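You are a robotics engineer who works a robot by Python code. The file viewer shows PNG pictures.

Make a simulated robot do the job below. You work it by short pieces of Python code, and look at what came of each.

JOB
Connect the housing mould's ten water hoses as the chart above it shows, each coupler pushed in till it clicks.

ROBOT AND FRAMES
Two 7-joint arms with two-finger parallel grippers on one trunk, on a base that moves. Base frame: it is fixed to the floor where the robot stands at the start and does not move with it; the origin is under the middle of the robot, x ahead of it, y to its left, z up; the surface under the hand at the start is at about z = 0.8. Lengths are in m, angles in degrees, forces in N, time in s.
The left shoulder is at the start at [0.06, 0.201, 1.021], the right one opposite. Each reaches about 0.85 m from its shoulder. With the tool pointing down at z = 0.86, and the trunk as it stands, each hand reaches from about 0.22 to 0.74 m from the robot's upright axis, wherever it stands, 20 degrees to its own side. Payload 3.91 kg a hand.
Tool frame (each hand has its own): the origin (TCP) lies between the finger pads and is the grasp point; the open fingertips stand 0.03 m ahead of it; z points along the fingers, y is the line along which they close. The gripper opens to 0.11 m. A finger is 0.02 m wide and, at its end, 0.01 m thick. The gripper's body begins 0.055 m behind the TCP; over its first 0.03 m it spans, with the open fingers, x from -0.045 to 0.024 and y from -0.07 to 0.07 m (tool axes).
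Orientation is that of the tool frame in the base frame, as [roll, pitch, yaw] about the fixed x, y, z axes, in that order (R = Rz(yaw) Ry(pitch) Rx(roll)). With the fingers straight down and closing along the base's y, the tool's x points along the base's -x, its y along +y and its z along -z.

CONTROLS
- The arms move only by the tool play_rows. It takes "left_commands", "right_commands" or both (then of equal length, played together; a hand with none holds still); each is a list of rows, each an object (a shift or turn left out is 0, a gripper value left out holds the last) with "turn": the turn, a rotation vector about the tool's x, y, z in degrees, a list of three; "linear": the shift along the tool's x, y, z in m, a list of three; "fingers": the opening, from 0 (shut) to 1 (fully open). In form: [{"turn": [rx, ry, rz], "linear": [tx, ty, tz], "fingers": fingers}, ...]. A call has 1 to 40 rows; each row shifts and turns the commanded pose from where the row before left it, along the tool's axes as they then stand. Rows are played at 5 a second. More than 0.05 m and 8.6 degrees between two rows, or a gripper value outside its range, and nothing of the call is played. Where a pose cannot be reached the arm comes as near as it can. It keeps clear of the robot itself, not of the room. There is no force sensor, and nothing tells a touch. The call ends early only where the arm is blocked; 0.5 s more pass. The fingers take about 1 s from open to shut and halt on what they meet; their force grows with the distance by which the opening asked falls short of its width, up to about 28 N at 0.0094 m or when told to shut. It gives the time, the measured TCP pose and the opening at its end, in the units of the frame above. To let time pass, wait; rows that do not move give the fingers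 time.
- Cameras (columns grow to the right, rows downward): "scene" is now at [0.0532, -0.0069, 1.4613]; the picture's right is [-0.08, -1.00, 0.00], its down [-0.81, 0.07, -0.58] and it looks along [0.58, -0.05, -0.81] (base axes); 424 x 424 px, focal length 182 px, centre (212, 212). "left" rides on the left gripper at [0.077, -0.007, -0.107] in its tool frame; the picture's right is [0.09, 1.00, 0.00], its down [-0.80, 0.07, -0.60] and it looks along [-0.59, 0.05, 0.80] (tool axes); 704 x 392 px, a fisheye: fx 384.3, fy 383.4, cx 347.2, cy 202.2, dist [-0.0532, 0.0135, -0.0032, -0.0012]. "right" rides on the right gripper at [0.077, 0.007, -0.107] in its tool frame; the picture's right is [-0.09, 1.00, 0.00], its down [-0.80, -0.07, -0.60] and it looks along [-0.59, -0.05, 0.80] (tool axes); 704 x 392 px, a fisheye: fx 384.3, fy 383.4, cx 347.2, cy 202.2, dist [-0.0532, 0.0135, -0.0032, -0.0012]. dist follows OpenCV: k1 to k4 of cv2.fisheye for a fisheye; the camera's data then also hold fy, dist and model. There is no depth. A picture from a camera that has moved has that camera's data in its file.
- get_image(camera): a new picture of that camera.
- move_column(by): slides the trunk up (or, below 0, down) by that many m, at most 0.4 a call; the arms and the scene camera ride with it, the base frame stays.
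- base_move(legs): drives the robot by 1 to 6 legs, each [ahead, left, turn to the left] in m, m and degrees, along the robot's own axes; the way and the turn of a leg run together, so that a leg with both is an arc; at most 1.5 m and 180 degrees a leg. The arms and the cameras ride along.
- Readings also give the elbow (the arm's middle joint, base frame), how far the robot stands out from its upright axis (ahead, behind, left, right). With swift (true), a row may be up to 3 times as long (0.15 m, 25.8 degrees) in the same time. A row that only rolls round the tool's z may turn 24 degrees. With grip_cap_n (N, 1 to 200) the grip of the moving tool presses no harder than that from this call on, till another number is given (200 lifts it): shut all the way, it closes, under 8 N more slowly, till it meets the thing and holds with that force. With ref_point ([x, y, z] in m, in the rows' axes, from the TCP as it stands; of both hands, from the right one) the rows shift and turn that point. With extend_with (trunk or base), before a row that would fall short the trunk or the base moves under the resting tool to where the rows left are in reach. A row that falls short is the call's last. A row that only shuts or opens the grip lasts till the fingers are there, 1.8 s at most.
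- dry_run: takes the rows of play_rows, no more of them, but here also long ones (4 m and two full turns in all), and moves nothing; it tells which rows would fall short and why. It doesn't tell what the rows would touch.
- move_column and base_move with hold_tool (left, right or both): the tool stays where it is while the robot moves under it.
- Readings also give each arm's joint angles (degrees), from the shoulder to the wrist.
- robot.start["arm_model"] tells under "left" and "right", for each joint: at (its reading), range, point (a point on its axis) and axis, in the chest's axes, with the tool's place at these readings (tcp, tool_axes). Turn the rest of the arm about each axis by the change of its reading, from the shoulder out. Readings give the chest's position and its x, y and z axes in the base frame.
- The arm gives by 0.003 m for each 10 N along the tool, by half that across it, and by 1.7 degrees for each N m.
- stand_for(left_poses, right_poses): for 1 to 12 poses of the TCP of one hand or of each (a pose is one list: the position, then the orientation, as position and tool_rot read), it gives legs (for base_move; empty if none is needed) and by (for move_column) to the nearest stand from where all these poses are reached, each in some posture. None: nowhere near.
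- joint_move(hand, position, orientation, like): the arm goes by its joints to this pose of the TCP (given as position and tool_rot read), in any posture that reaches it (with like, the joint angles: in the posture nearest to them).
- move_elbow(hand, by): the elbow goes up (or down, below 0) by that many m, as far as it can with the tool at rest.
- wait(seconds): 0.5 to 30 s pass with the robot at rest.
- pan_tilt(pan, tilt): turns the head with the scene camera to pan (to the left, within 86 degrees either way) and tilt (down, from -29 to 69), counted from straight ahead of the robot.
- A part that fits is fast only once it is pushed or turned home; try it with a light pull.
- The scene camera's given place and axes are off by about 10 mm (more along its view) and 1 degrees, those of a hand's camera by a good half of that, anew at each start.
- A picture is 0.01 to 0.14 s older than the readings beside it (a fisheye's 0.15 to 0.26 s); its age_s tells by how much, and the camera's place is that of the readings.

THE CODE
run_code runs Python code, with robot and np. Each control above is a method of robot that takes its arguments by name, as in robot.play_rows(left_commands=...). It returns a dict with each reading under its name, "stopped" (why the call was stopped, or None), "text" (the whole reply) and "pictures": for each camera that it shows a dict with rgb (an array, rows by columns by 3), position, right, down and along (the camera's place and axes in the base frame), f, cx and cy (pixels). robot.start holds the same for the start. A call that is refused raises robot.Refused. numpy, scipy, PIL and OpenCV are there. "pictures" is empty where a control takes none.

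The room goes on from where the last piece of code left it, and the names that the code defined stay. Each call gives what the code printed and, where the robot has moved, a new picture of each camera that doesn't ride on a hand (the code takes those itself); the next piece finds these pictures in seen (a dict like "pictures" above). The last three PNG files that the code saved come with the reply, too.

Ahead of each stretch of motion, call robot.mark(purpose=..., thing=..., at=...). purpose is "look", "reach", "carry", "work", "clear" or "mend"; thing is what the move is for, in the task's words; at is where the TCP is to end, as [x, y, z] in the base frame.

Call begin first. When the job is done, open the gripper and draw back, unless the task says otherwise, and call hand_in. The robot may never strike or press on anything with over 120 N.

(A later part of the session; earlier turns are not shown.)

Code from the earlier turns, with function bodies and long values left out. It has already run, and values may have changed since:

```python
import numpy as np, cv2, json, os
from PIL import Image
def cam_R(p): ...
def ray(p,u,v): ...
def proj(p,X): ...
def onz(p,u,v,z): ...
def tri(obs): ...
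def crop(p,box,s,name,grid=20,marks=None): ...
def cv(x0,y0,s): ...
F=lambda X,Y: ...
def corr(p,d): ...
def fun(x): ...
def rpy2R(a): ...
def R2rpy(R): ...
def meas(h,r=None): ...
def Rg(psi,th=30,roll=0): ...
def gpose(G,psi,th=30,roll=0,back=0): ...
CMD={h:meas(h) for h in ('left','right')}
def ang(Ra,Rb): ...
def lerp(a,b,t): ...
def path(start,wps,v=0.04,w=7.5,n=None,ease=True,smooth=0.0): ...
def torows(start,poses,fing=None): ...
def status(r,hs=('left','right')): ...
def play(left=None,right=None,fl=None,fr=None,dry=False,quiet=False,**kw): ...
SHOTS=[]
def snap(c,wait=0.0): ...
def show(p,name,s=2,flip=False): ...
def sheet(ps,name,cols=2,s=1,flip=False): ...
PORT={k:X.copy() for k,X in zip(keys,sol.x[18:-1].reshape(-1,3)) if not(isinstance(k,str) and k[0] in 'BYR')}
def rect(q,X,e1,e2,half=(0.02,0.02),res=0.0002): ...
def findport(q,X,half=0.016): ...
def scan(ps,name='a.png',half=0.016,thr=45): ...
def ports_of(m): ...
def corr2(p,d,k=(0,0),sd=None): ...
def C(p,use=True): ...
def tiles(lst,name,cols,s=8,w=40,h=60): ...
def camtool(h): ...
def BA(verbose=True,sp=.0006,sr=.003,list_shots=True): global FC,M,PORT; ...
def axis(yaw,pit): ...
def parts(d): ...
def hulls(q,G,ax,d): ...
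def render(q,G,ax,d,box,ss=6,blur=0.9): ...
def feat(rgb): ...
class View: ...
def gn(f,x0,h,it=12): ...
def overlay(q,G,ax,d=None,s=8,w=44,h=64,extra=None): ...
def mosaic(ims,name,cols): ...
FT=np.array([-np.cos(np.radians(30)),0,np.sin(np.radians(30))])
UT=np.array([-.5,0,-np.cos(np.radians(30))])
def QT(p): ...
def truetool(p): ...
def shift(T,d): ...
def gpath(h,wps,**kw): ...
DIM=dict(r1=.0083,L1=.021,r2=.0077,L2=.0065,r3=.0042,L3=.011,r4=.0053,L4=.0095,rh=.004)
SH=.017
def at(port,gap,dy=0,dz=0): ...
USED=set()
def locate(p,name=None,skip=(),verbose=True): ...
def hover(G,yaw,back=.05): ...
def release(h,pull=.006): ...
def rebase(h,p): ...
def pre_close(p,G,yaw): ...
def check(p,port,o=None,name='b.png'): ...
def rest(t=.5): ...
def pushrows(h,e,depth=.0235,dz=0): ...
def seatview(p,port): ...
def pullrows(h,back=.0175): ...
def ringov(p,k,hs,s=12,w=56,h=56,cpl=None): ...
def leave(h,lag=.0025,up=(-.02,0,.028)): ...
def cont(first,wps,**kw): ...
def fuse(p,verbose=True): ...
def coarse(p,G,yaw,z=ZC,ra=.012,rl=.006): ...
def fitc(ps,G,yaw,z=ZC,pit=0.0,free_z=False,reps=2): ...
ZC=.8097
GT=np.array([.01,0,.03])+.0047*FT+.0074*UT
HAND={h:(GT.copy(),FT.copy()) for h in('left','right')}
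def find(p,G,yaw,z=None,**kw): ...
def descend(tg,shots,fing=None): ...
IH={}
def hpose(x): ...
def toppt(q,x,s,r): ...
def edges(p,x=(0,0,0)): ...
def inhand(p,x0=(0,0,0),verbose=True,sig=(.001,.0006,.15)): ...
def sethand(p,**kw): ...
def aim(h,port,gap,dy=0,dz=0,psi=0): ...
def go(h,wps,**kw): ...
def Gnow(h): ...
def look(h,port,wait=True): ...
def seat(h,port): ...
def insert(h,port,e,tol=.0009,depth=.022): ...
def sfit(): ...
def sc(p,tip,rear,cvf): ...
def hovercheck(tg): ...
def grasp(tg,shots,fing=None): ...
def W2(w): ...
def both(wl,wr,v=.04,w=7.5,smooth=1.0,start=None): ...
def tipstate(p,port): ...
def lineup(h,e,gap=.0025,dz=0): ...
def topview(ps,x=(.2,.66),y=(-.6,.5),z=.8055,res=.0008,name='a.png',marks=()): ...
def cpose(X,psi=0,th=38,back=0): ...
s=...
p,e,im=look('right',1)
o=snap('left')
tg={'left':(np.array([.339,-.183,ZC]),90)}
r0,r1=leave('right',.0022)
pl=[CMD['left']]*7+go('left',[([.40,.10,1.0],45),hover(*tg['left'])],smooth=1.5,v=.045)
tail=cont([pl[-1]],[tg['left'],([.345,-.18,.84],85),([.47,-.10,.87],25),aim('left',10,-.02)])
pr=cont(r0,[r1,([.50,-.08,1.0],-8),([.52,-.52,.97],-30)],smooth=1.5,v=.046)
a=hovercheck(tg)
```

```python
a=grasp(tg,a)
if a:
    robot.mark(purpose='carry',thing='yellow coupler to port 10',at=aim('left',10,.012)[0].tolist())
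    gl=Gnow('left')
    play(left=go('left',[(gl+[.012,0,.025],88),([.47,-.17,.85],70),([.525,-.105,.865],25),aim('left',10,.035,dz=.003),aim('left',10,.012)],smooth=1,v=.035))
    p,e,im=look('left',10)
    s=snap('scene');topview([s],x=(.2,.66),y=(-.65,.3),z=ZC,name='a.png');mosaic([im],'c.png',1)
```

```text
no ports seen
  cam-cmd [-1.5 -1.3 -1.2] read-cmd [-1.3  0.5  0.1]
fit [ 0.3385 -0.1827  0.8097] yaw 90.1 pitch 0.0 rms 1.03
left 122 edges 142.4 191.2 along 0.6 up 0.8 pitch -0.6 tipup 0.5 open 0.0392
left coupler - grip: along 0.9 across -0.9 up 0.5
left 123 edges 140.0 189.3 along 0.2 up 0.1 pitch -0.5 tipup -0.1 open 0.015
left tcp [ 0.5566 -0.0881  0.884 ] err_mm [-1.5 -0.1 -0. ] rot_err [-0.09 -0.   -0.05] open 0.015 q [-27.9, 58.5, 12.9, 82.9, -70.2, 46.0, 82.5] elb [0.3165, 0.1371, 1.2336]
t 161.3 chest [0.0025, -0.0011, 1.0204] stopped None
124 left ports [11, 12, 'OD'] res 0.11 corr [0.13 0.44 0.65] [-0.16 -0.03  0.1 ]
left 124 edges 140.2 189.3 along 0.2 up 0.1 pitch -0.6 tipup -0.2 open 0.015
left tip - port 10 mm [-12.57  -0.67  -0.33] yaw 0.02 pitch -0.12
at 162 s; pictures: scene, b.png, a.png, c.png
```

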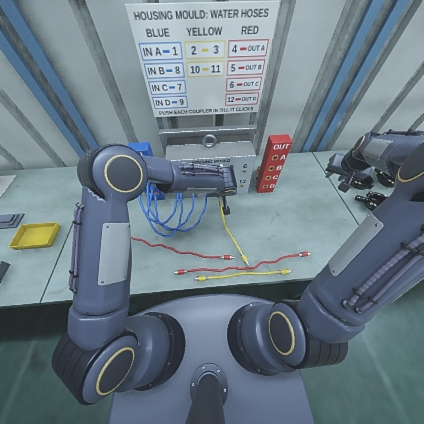

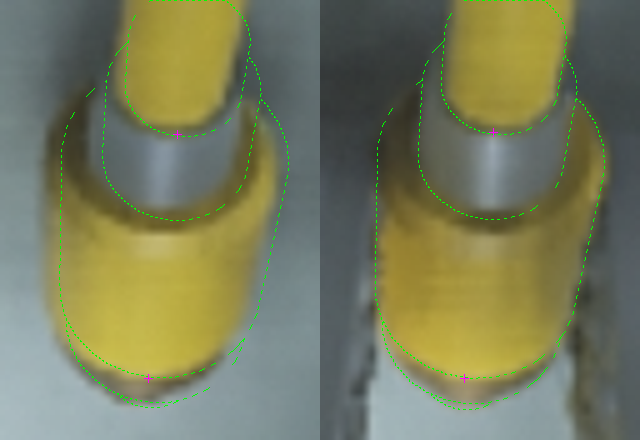

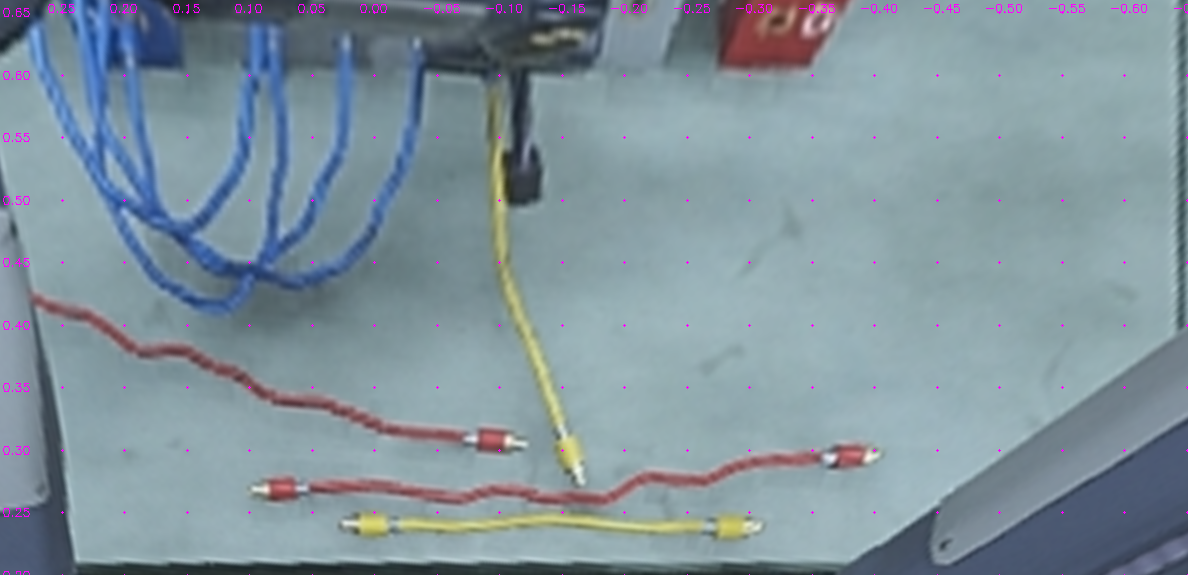

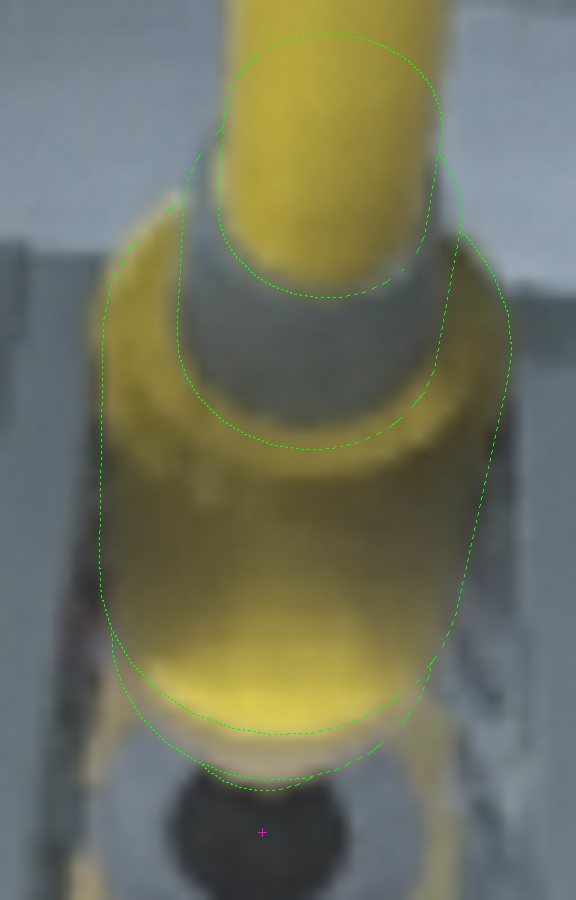

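```python
robot.mark(purpose='work',thing='yellow coupler into port 10',at=aim('left',10,-.012)[0].tolist())
insert('left',10,e,tol=.0012)
s=snap('scene');topview([s],x=(.2,.66),y=(-.65,.3),z=ZC,name='a.png')
IH['right']=np.zeros(3);HAND['right']=hpose(IH['right'])
for yw in(-162,-152,-142):
    G=np.array([.325,-.152,ZC])
    pr=go('right',[([.40,-.33,.93],-90),hover(G,yw),(G,yw),(G+[.005,-.01,.03],yw+8),([.39,-.24,.86],-95),([.49,-.22,.87],-35),aim('right',11,.03)],smooth=.5,v=.048,w=8.4)
    print(yw,len(pr));_=play(right=pr[:40],dry=True)
```

```text
126 left ports [11, 12, 'OD'] res 0.09 corr [ 0.55  1.59 -0.59] [-0.06 -0.01  0.18]
left 126 edges 140.1 189.3 along 0.2 up 0.1 pitch -0.5 tipup -0.1 open 0.015
left tip - port 10 mm [-2.59 -0.68 -1.38] yaw 0.13 pitch -0.06
left 127 edges 139.3 189.6 along 0.2 up 0.1 pitch 0.3 tipup 0.3 open 0.015
left tip - port 10 mm [12.14 -0.11 -0.06] yaw 0.12 pitch -1.08
lag 9.9
left 128 edges 139.5 189.4 along 0.2 up 0.1 pitch -0.0 tipup 0.1 open 0.015
left tip - port 10 mm [12.01 -0.04  0.17] yaw -0.03 pitch 0.05
moved under the pull -0.1 mm
-162 38
right hand would fall short: row 13, 14, 15, 16, 17, 35, 36, 37, 38 (row 13: the arm would meet the other arm; short by 0.022 m and 8.0 degrees; the last pose is in reach with the trunk moved by -0.2 m; with extend_with the robot looks for a place from which the rows are in reach)
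-152 35
right hand would fall short: row 12, 13, 14, 15, 33, 34, 35 (row 12: the arm would meet the other arm; short by 0.023 m and 7.0 degrees; the last pose is in reach with the trunk moved by -0.2 m; with extend_with the robot looks for a place from which the rows are in reach)
-142 33
right hand would fall short: row 11, 12, 13, 14, 32, 33 (row 11: the arm would meet the other arm; short by 0.005 m and 1.0 degrees; the last pose is in reach with the trunk moved by -0.2 m; with extend_with the robot looks for a place from which the rows are in reach)
at 166 s; pictures: scene, b.png, a.png
```

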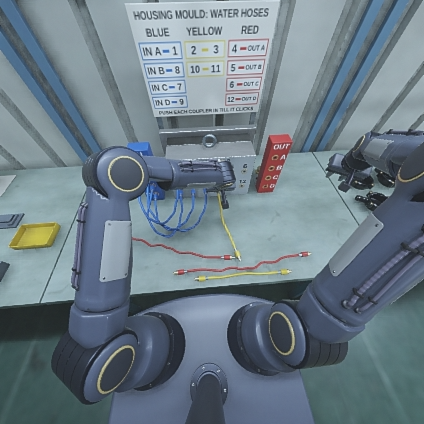

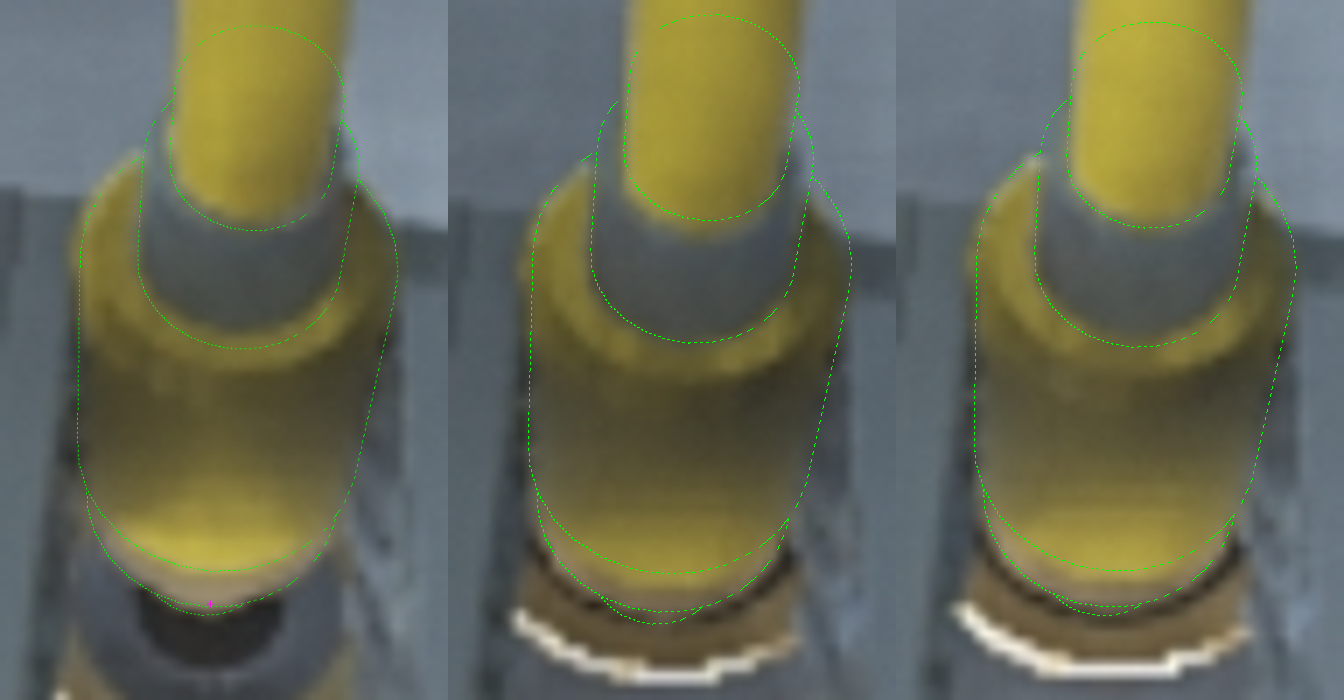

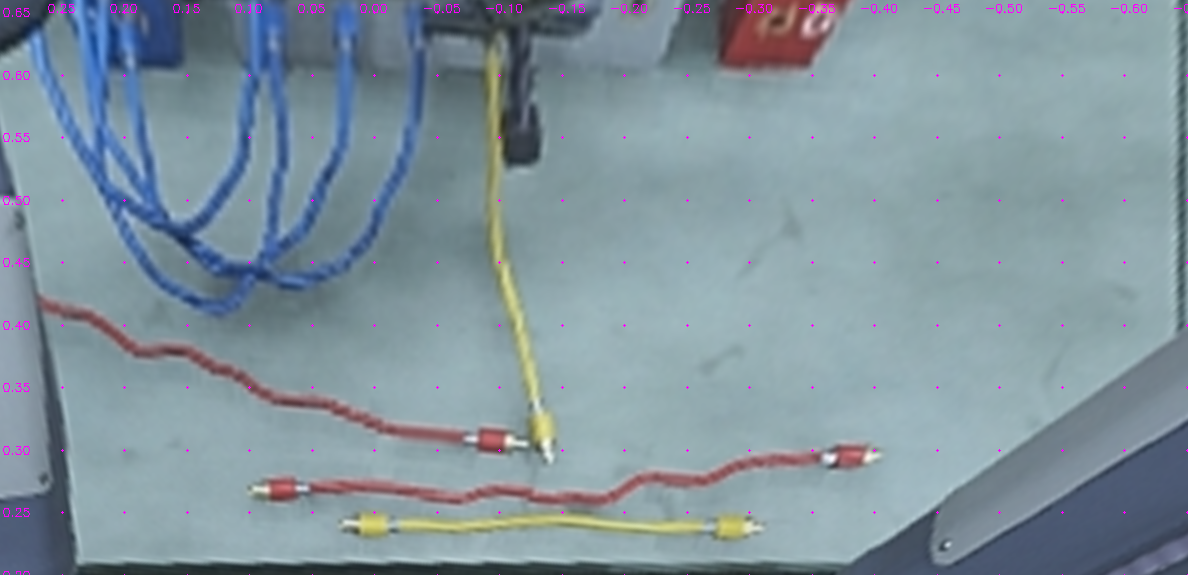

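```python
tg={'left':(np.array([.463,.330,ZC]),57)}
l0,l1=leave('left',.0022)
pl=cont(l0,[l1,([.47,-.05,.965],5),([.42,.15,.975],30),([.42,.28,.92],50),hover(*tg['left'])],smooth=1.2,v=.046)
robot.mark(purpose='reach',thing='red hose for 12 - OUT D, left coupler',at=gpose(*tg['left'])[0].tolist())
play(left=pl,fl=[.3]*8+[.36])
a=hovercheck(tg)
for yw in(-166,-156,-146):
    G=np.array([.318,-.134,ZC])
    pr=go('right',[([.40,-.33,.93],-90),hover(G,yw),(G,yw),(G+[.005,-.01,.03],yw+8),([.39,-.24,.86],-95),([.49,-.22,.87],-35),aim('right',11,.03)],smooth=.5,v=.048,w=8.4)
    print(yw,len(pr));_=play(right=pr[:40],dry=True)
```

```text
left tcp [0.4415 0.2968 0.8759] err_mm [-1.9 -3.  -0.7] rot_err [-0.12  0.18 -0.15] open 0.0392 q [-6.0, 27.9, -6.7, 119.9, -77.0, 42.0, 119.4] elb [0.2131, 0.2906, 1.3031]
t 170.5 chest [0.001, -0.0006, 1.0203] stopped None
no ports seen
  cam-cmd [-2.9 -4.  -1.4] read-cmd [-1.6 -3.3 -0.9]
fit [0.4647 0.3335 0.8097] yaw 54.4 pitch 0.0 rms 1.23
-166 38
every row is in reach
-156 36
every row is in reach
-146 34
every row is in reach
at 171 s; pictures: scene, a.png, b.png
```

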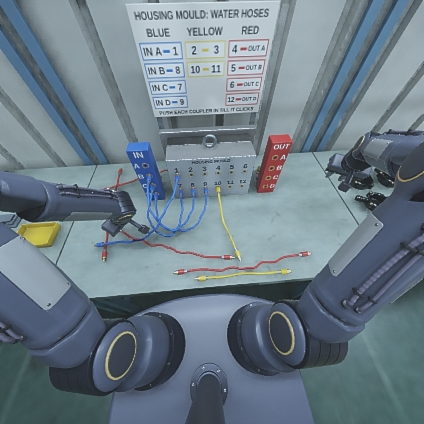

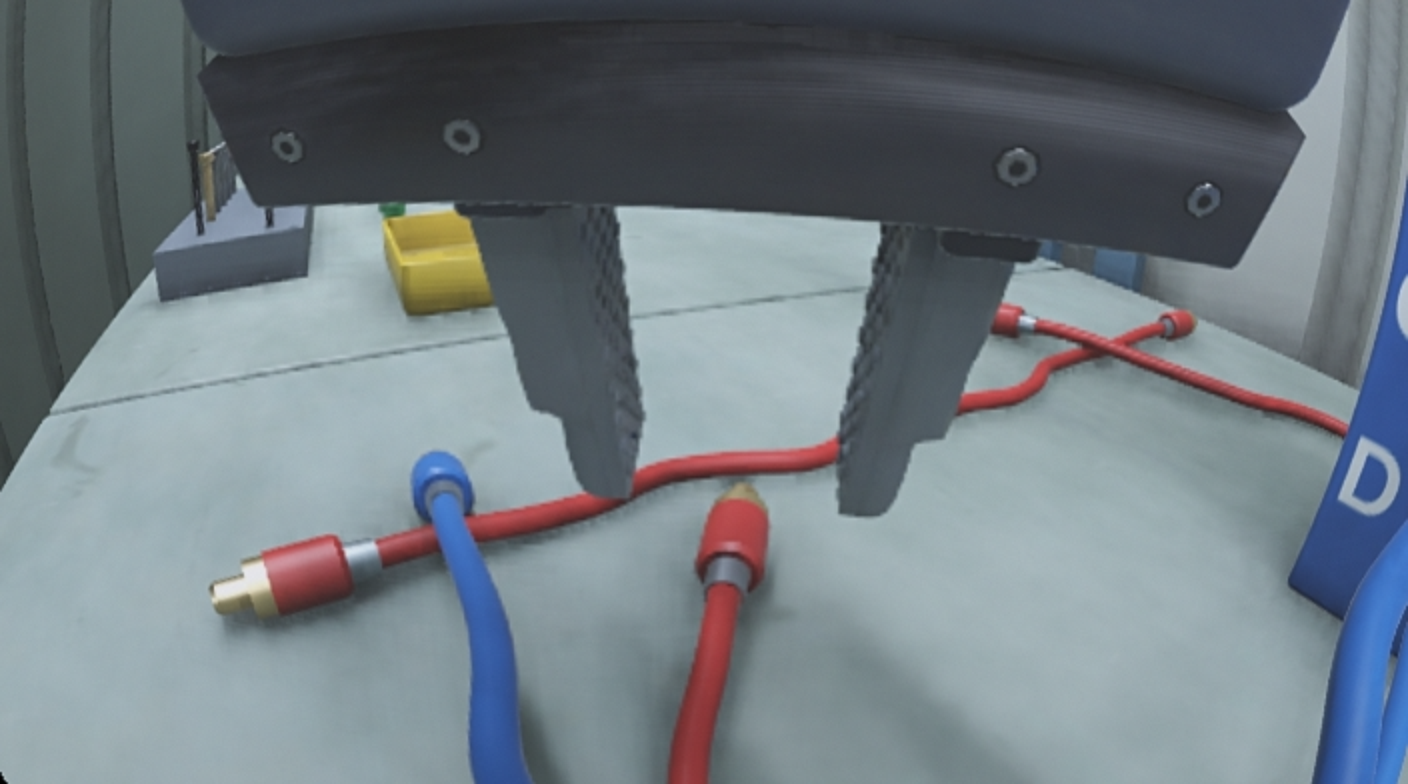

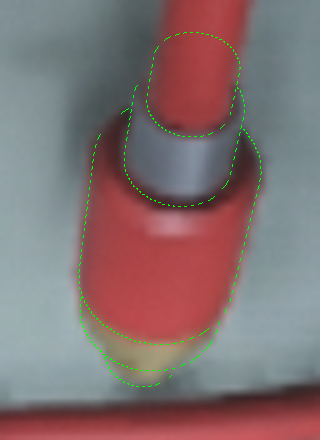

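```python
s=snap('scene');s0=[x for x in SHOTS if x['cam']=='scene'][-2]
Image.fromarray(np.vstack([np.array(crop(x,(85,140,265,260),6,None)) for x in(s0,s)])).save('a.png')
p=a[0];G=onz(C(p),704-442/2,392-480/2,.812);print(G)
g,y,im=fitc([p],coarse(p,G,62,z=.812),62,z=.812,free_z=False,pit=-.15);mosaic(im,'b.png',1)
crop(p,(420,40,560,200),6,'c.png')
```

```text
[0.4    0.3935 0.812 ]
fit [0.3991 0.389  0.812 ] yaw 86.1 pitch -8.6 rms 2.38
at 171 s; pictures: a.png, b.png, c.png
```

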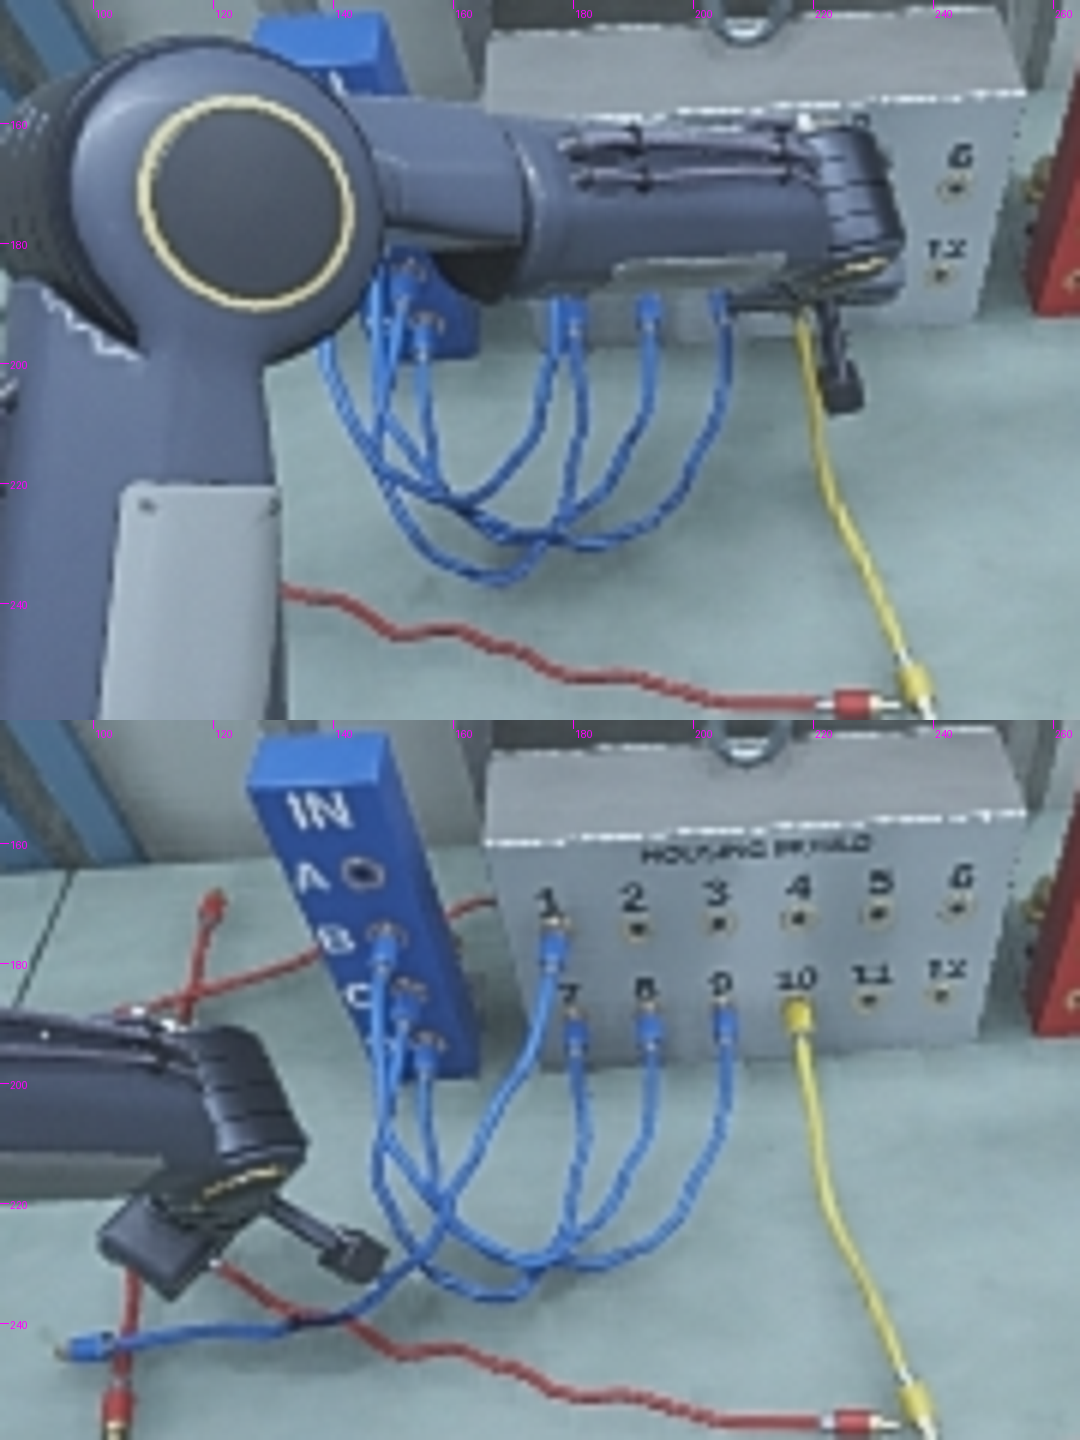

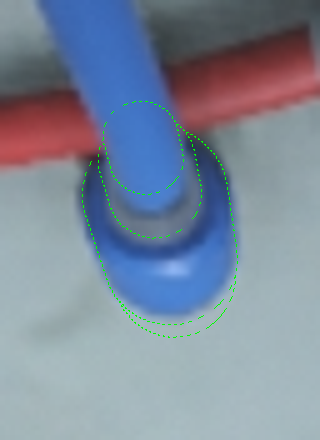

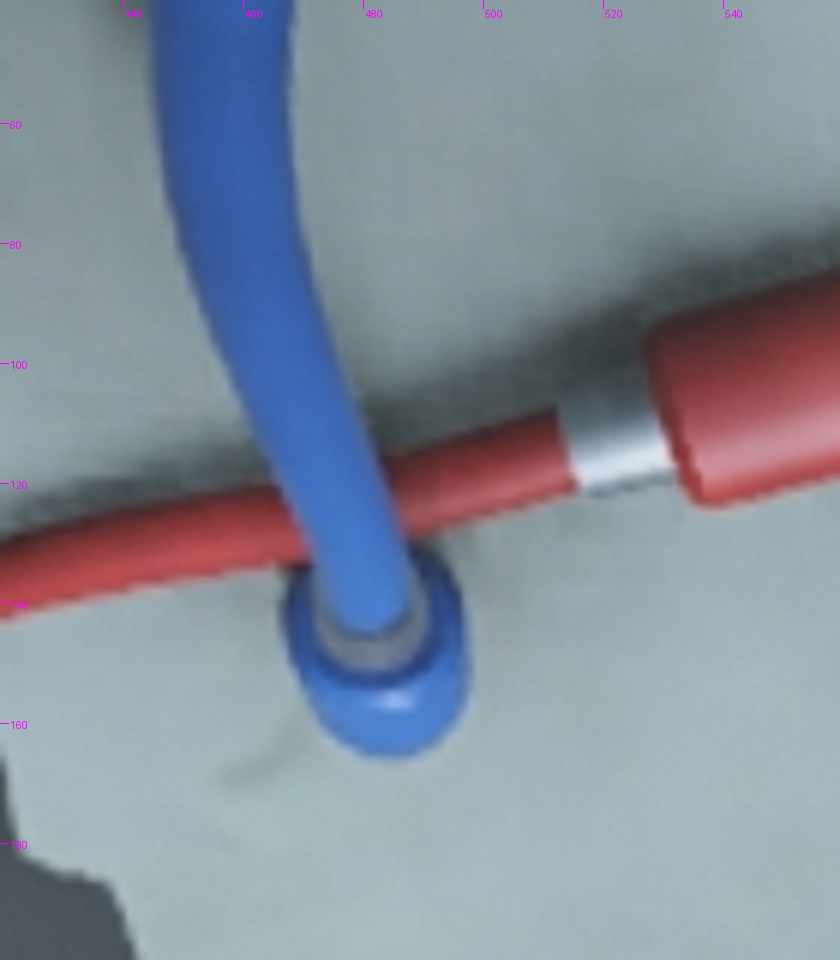

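```python
USED.discard('IA')
Gb,res=tri([(C(s),99.2,244.3),(C(p),482.5,150)]);print(Gb,res)
def fit5(ps,G,yaw,pit,reps=2):
    x=np.r_[G,np.radians([yaw,pit])];x0=x.copy()
    for rep in range(reps):
        V=[View(C(p),x[:3],axis(*x[3:]),DIM) for p in ps]
        x,r=gn(lambda x:np.concatenate([v.res(x[:3],axis(*x[3:]),DIM) for v in V]+[(x-x0)/[.002,.002,.002,.1,.1]]),x,[3e-4]*3+[.02]*2,it=8)
    print('fit5',x[:3],np.degrees(x[3:]),'rms %.2f'%np.sqrt((r**2).mean()))
    return x[:3],np.degrees(x[3]),np.degrees(x[4]),[overlay(v.q,x[:3],axis(*x[3:]),w=64,h=88,s=5) for v in V]
Gb,yb,pb,im=fit5([p],Gb,86,-20)
robot.mark(purpose='mend',thing='blue coupler that came out of IN A',at=gpose(Gb,yb,30+pb)[0].tolist())
rebase('left',p)
def hover3(G,yaw,pit,back=.05): return (np.array(G)-back*Rg(yaw,30+pit)[:,2],yaw,30+pit)
play(left=go('left',[([.435,.34,.888],68,24),hover3(Gb,yb,pb)],smooth=.7,v=.03))
rest();p2=fuse(snap('left'))
Gb,yb,pb,im2=fit5([p,p2],Gb,yb,pb)
show(p2,'a.png',flip=True);mosaic(im+im2,'b.png',3)
```

```text
[0.3989 0.3866 0.8142] [array([-0.1, -0.2]), array([ 0.7, -0.8])]
fit5 [0.3988 0.3856 0.8134] [ 85.6516 -15.7835] rms 0.65
left tcp [0.3972 0.3711 0.8872] err_mm [-0.4  2.  -0.4] rot_err [-0.12  0.01 -0.15] open 0.0392 q [9.3, 20.4, -7.1, 113.0, -44.8, 44.9, 101.8] elb [0.1775, 0.3257, 1.3101]
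t 173.3 chest [0.0009, -0.0004, 1.0203] stopped None
no ports seen
  cam-cmd [-0.   1.5  0.3] read-cmd [-0.4  2.3 -0.3]
fit5 [0.3988 0.3859 0.8135] [ 85.622  -14.9009] rms 1.14
at 174 s; pictures: scene, a.png, b.png
```

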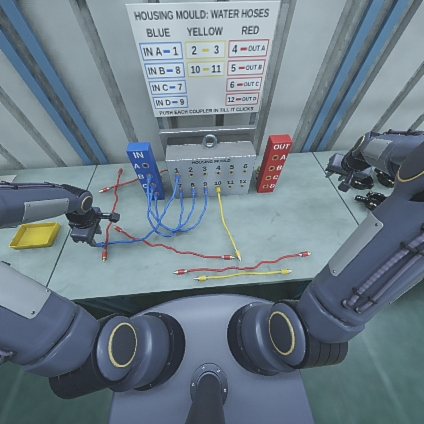

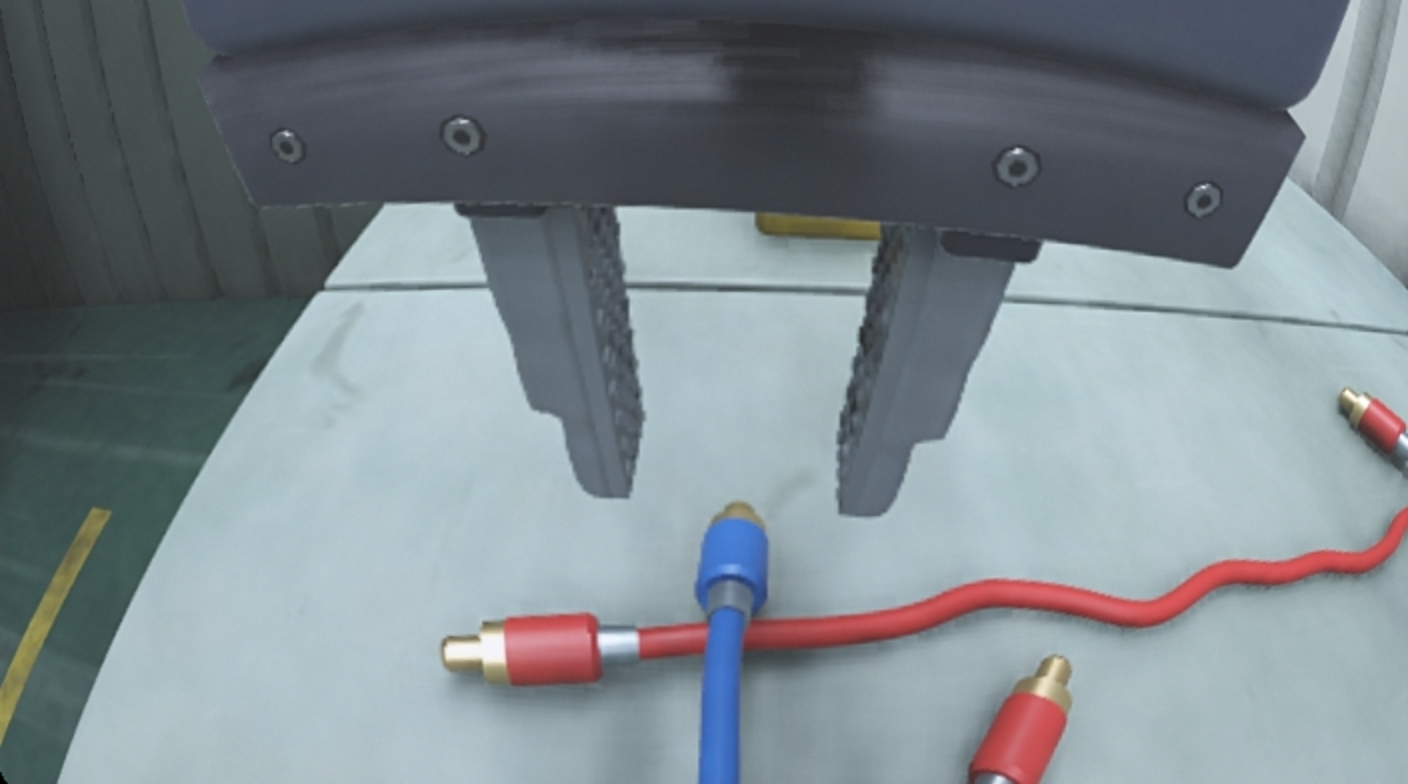

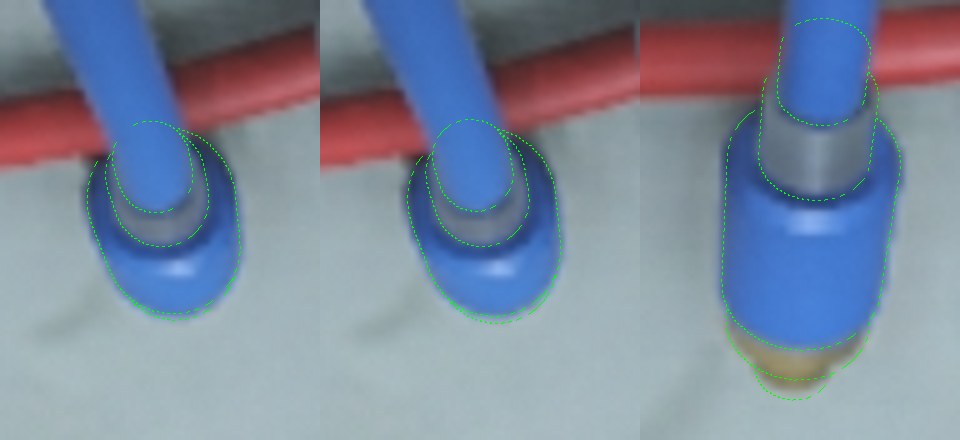

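```python
def grasp3(h,G,yaw,pit,shots,fing=None,v=.02):
    rebase(h,shots[-1]) if shots[-1]['cam']==h else None
    play(**{h:gpath(h,[(G,yaw,30+pit)],v=v)},fl=fing,fr=fing,quiet=True);rest()
    p=fuse(snap(h));T=truetool(p);x,im=inhand(p);ims=[im]
    q=C(p);g,y,pt,im=fit5([p],G,yaw,pit);F_,U_,Y_=T[1]@FT,T[1]@UT,T[1][:,1];e=g-(T[0]+T[1]@GT)
    print('coupler - grip: along %.1f across %.1f up %.1f'%(e@F_*1e3,e@Y_*1e3,e@U_*1e3))
    if abs(x[0])>.004 or abs(e@Y_)>.005: print('NOT closing');mosaic(ims+im,'b.png',2);return None
    play(**{h:[shift(CMD[h],F_*x[0]+U_*x[1]+Y_*(e@Y_))]*5},fl=0,fr=0,quiet=True)
    p=snap(h);ims.append(sethand(p));mosaic(ims,'b.png',2);return p
p=grasp3('left',Gb,yb,pb,[p2])
if p:
    gl=Gnow('left')
    play(left=go('left',[(gl+[0,-.008,.04],84,20),([.44,.32,.95],58,30),([.50,.225,1.01],18,30),aim('left','IA',.04,dz=.003),aim('left','IA',.012)],smooth=1))
    p,e,im=look('left','IA');show(p,'a.png',flip=True);mosaic([im],'c.png',1)
```

```text
no ports seen
  cam-cmd [ 0.1 -0.3 -0.8] read-cmd [ 0.2 -0.9 -0.7]
left 133 edges 141.4 189.5 along 0.3 up 0.2 pitch -1.3 tipup -0.4 open 0.0392
fit5 [0.399  0.3881 0.8113] [ 85.56  -14.326] rms 0.93
coupler - grip: along 2.9 across -0.1 up -0.9
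left 134 edges 137.1 186.9 along -0.7 up -0.5 pitch -0.5 tipup -0.8 open 0.0162
left tcp [0.559  0.1826 1.0283] err_mm [ 0.4 -0.5 -1. ] rot_err [-0.09  0.04  0.25] open 0.0162 q [-3.5, 22.1, 10.5, 96.3, -43.4, 41.9, 35.0] elb [0.1871, 0.3032, 1.3167]
t 181.0 chest [0.0023, -0.0004, 1.0216] stopped None
135 left ports [2, 3, 11] res 0.12 corr [ 0.21  0.03 -0.51] [-0.02 -0.08  0.13]
left 135 edges 138.1 186.7 along -0.7 up -0.5 pitch -1.5 tipup -1.2 open 0.0162
left tip - port IA mm [-11.23  -1.16  -2.  ] yaw 0.37 pitch -0.87
at 181 s; pictures: scene, b.png, a.png, c.png
```

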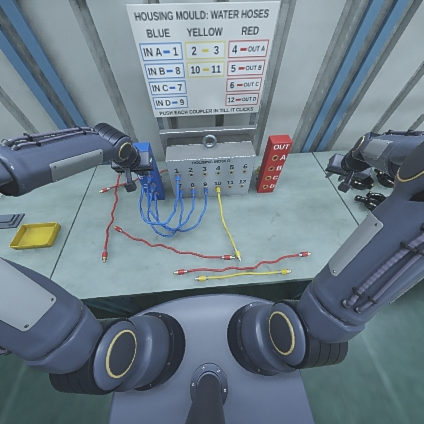

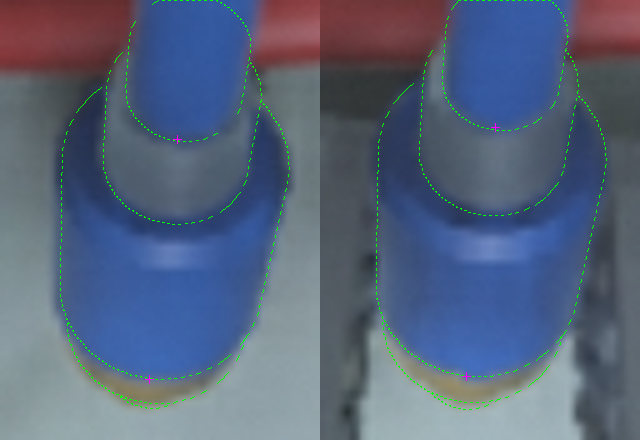

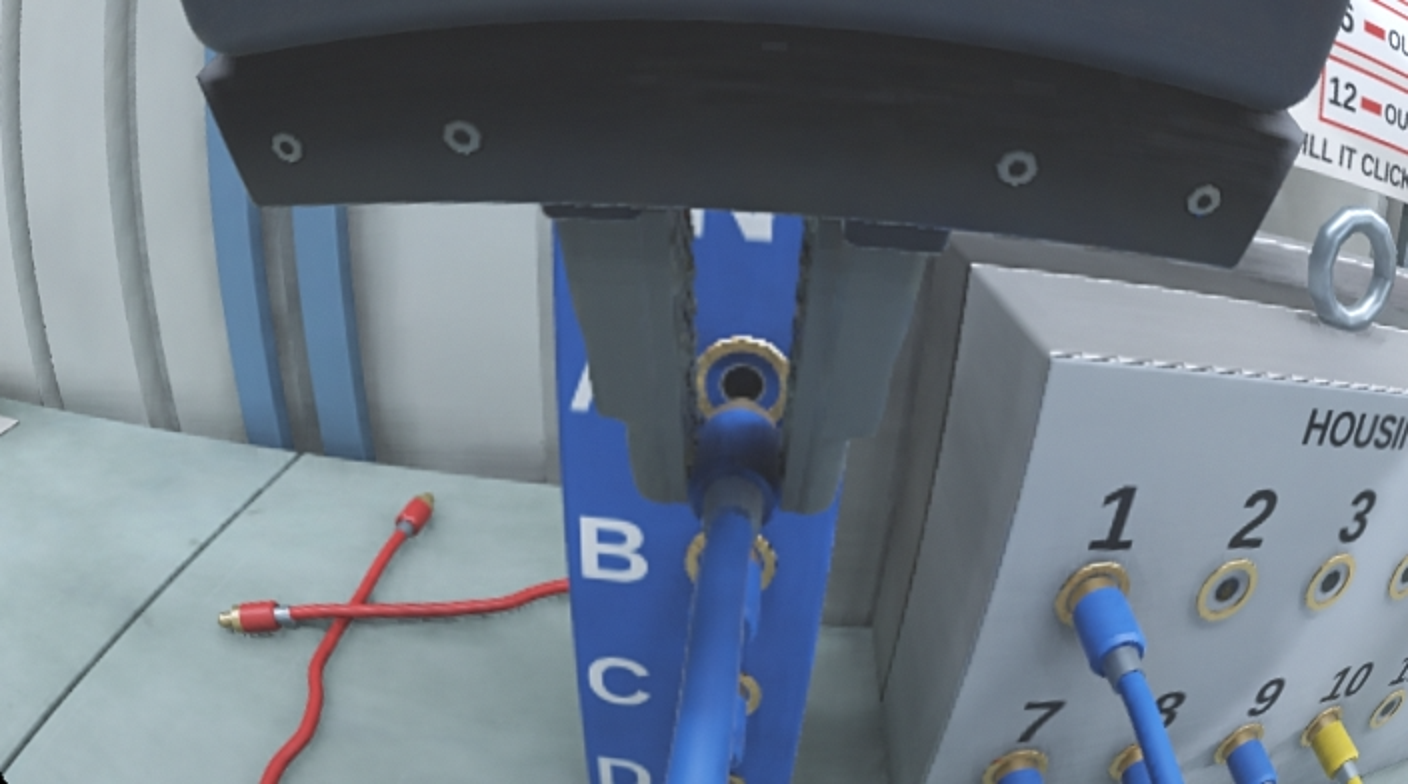

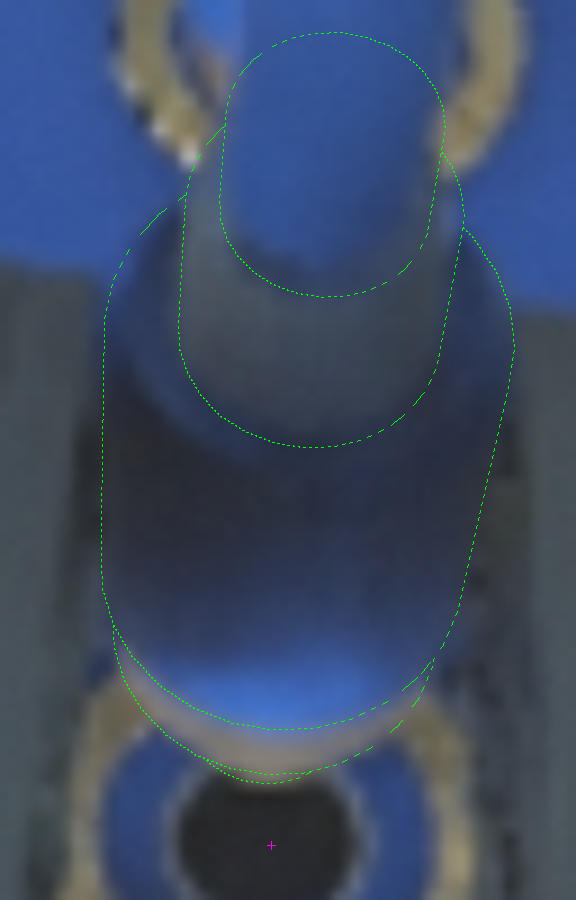

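```python
pA=p
robot.mark(purpose='mend',thing='blue coupler into IN A again',at=aim('left','IA',-.012)[0].tolist())
insert('left','IA',e,tol=.0012)
def seatfit(p,k,show=True):
    q=C(p);x=np.array([0,0,0.]) # extra depth, yaw, pitch; pivot in the face
    def un(x): ax=axis(x[1],x[2]);return PORT[k]+ax*(x[0]-SH),ax
    for rep in range(2):
        v=View(q,*un(x),DIM,m=3)
        x,r=gn(lambda x:np.r_[v.res(*un(x),DIM),x/[.01,.05,.05]],x,[3e-4,.01,.01],it=8)
    print(k,'shot',p['id'],'depth past nominal %.1f mm, yaw %.1f pitch %.1f'%(x[0]*1e3,*np.degrees(x[1:])))
    return overlay(q,PORT[k]-[SH,0,0],np.array([1.,0,0]),w=72,h=72,s=6)
mosaic([seatfit(pA,1),seatfit(pA,10),seatfit(SHOTS[110],9),seatfit(SHOTS[88],7),seatfit(SHOTS[116],8),seatfit(SHOTS[116],9)],'a.png',3)
```

```text
136 left ports [2, 3] res 0.06 corr [ 0.54  0.49 -0.32] [ 0.03 -0.01  0.09]
left 136 edges 138.2 186.8 along -0.7 up -0.5 pitch -1.4 tipup -1.2 open 0.0162
left tip - port IA mm [-1.49  0.6  -0.1 ] yaw 0.33 pitch -0.91
left 137 edges 134.0 187.5 along -0.8 up -0.6 pitch 2.4 tipup 0.6 open 0.0159
left tip - port IA mm [12.84 -0.15 -1.61] yaw 0.18 pitch -2.56
lag 9.2
left 138 edges 134.0 187.4 along -0.8 up -0.6 pitch 2.3 tipup 0.6 open 0.0159
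left tip - port IA mm [12.18  0.05 -0.9 ] yaw 0.22 pitch -0.75
moved under the pull -0.7 mm
1 shot 135 depth past nominal 0.3 mm, yaw 1.3 pitch 3.0
10 shot 135 depth past nominal 1.8 mm, yaw 5.4 pitch 4.9
9 shot 110 depth past nominal -3.3 mm, yaw -12.4 pitch -13.1
7 shot 88 depth past nominal 1.2 mm, yaw 2.0 pitch 2.0
8 shot 116 depth past nominal 0.9 mm, yaw 0.5 pitch 2.4
9 shot 116 depth past nominal 1.2 mm, yaw 1.2 pitch 0.8
at 186 s; pictures: scene, b.png, a.png
```

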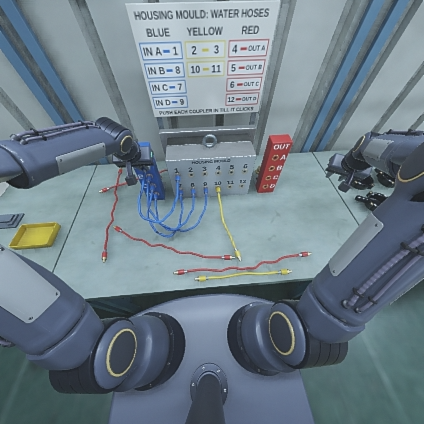

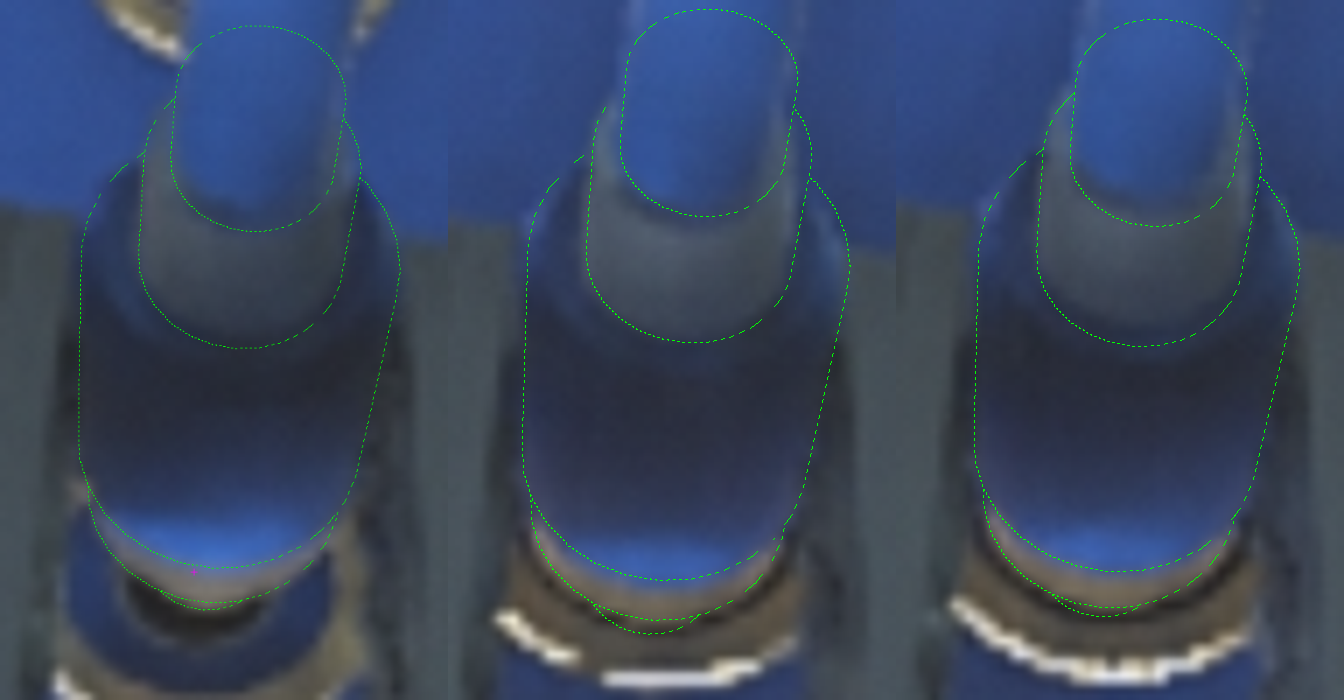

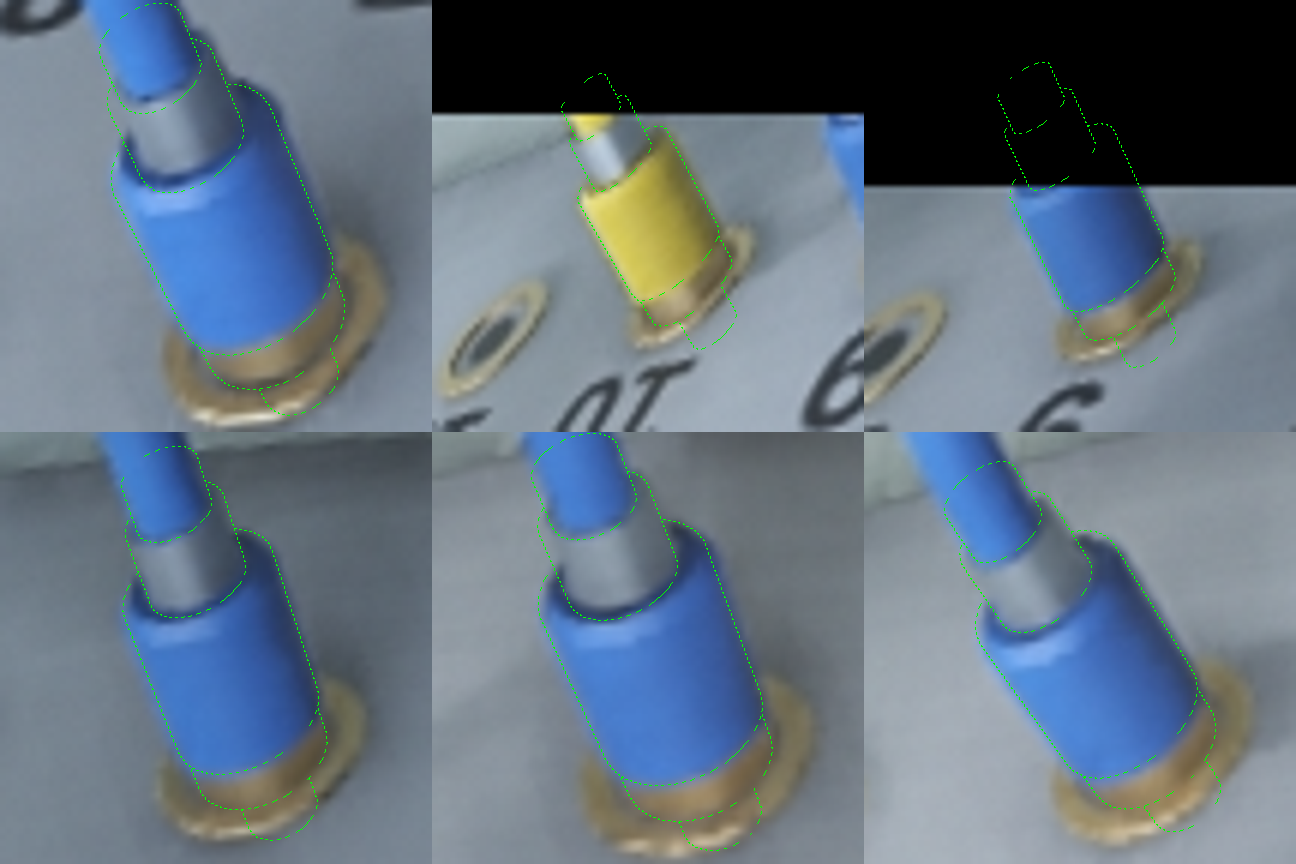

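```python
T=CMD['left']
play(left=[shift(T,[d,0,0]) for d in(.006,.0115,.0115,.006,.003)],quiet=True)
rest();e1,i1,p=seat('left','IA')
T=truetool(p);CMD['left']=(T[0],CMD['left'][1])
HAND['left']=hpose(np.zeros(3));IH['left']=np.zeros(3)
l0,l1=leave('left',0,up=(-.018,0,.032))
g1=at(1,-.0113,dz=-.0008)
robot.mark(purpose='mend',thing='port 1 coupler, press home again',at=gpose(g1,0)[0].tolist())
pl=cont(l0,[l1,([.565,.11,1.035],0),hover(g1,0,.04),(g1,0)],smooth=.6,v=.03)
play(left=pl,fl=.3)
rest();p=snap('left');locate(p);e,ims=check(p,1,name=None);mosaic([i1,cv2.resize(ims[0],(448,700))],'b.png',2);show(p,'a.png',flip=True)
```

```text
left 139 edges 134.2 187.4 along -0.8 up -0.6 pitch 2.2 tipup 0.5 open 0.0159
left tip - port IA mm [12.13  0.19 -0.8 ] yaw 0.17 pitch -1.34
left tcp [0.5833 0.0739 0.9687] err_mm [1.7 0.4 0.7] rot_err [-0.   0.1  0.2] open 0.0329 q [-15.8, 37.5, 7.7, 91.2, -54.0, 40.8, 54.8] elb [0.2568, 0.2406, 1.2916]
t 190.7 chest [0.0018, -0.0007, 1.0201] stopped None
140 left ports [2, 3, 4, 11] res 0.15 corr [ 0.9  0.1 -0.3] [-0.17 -0.09  0.17]
left tip - port 1 mm [12.93  0.29 -1.02] yaw 0.26 pitch 0.11
at 191 s; pictures: scene, b.png, a.png
```

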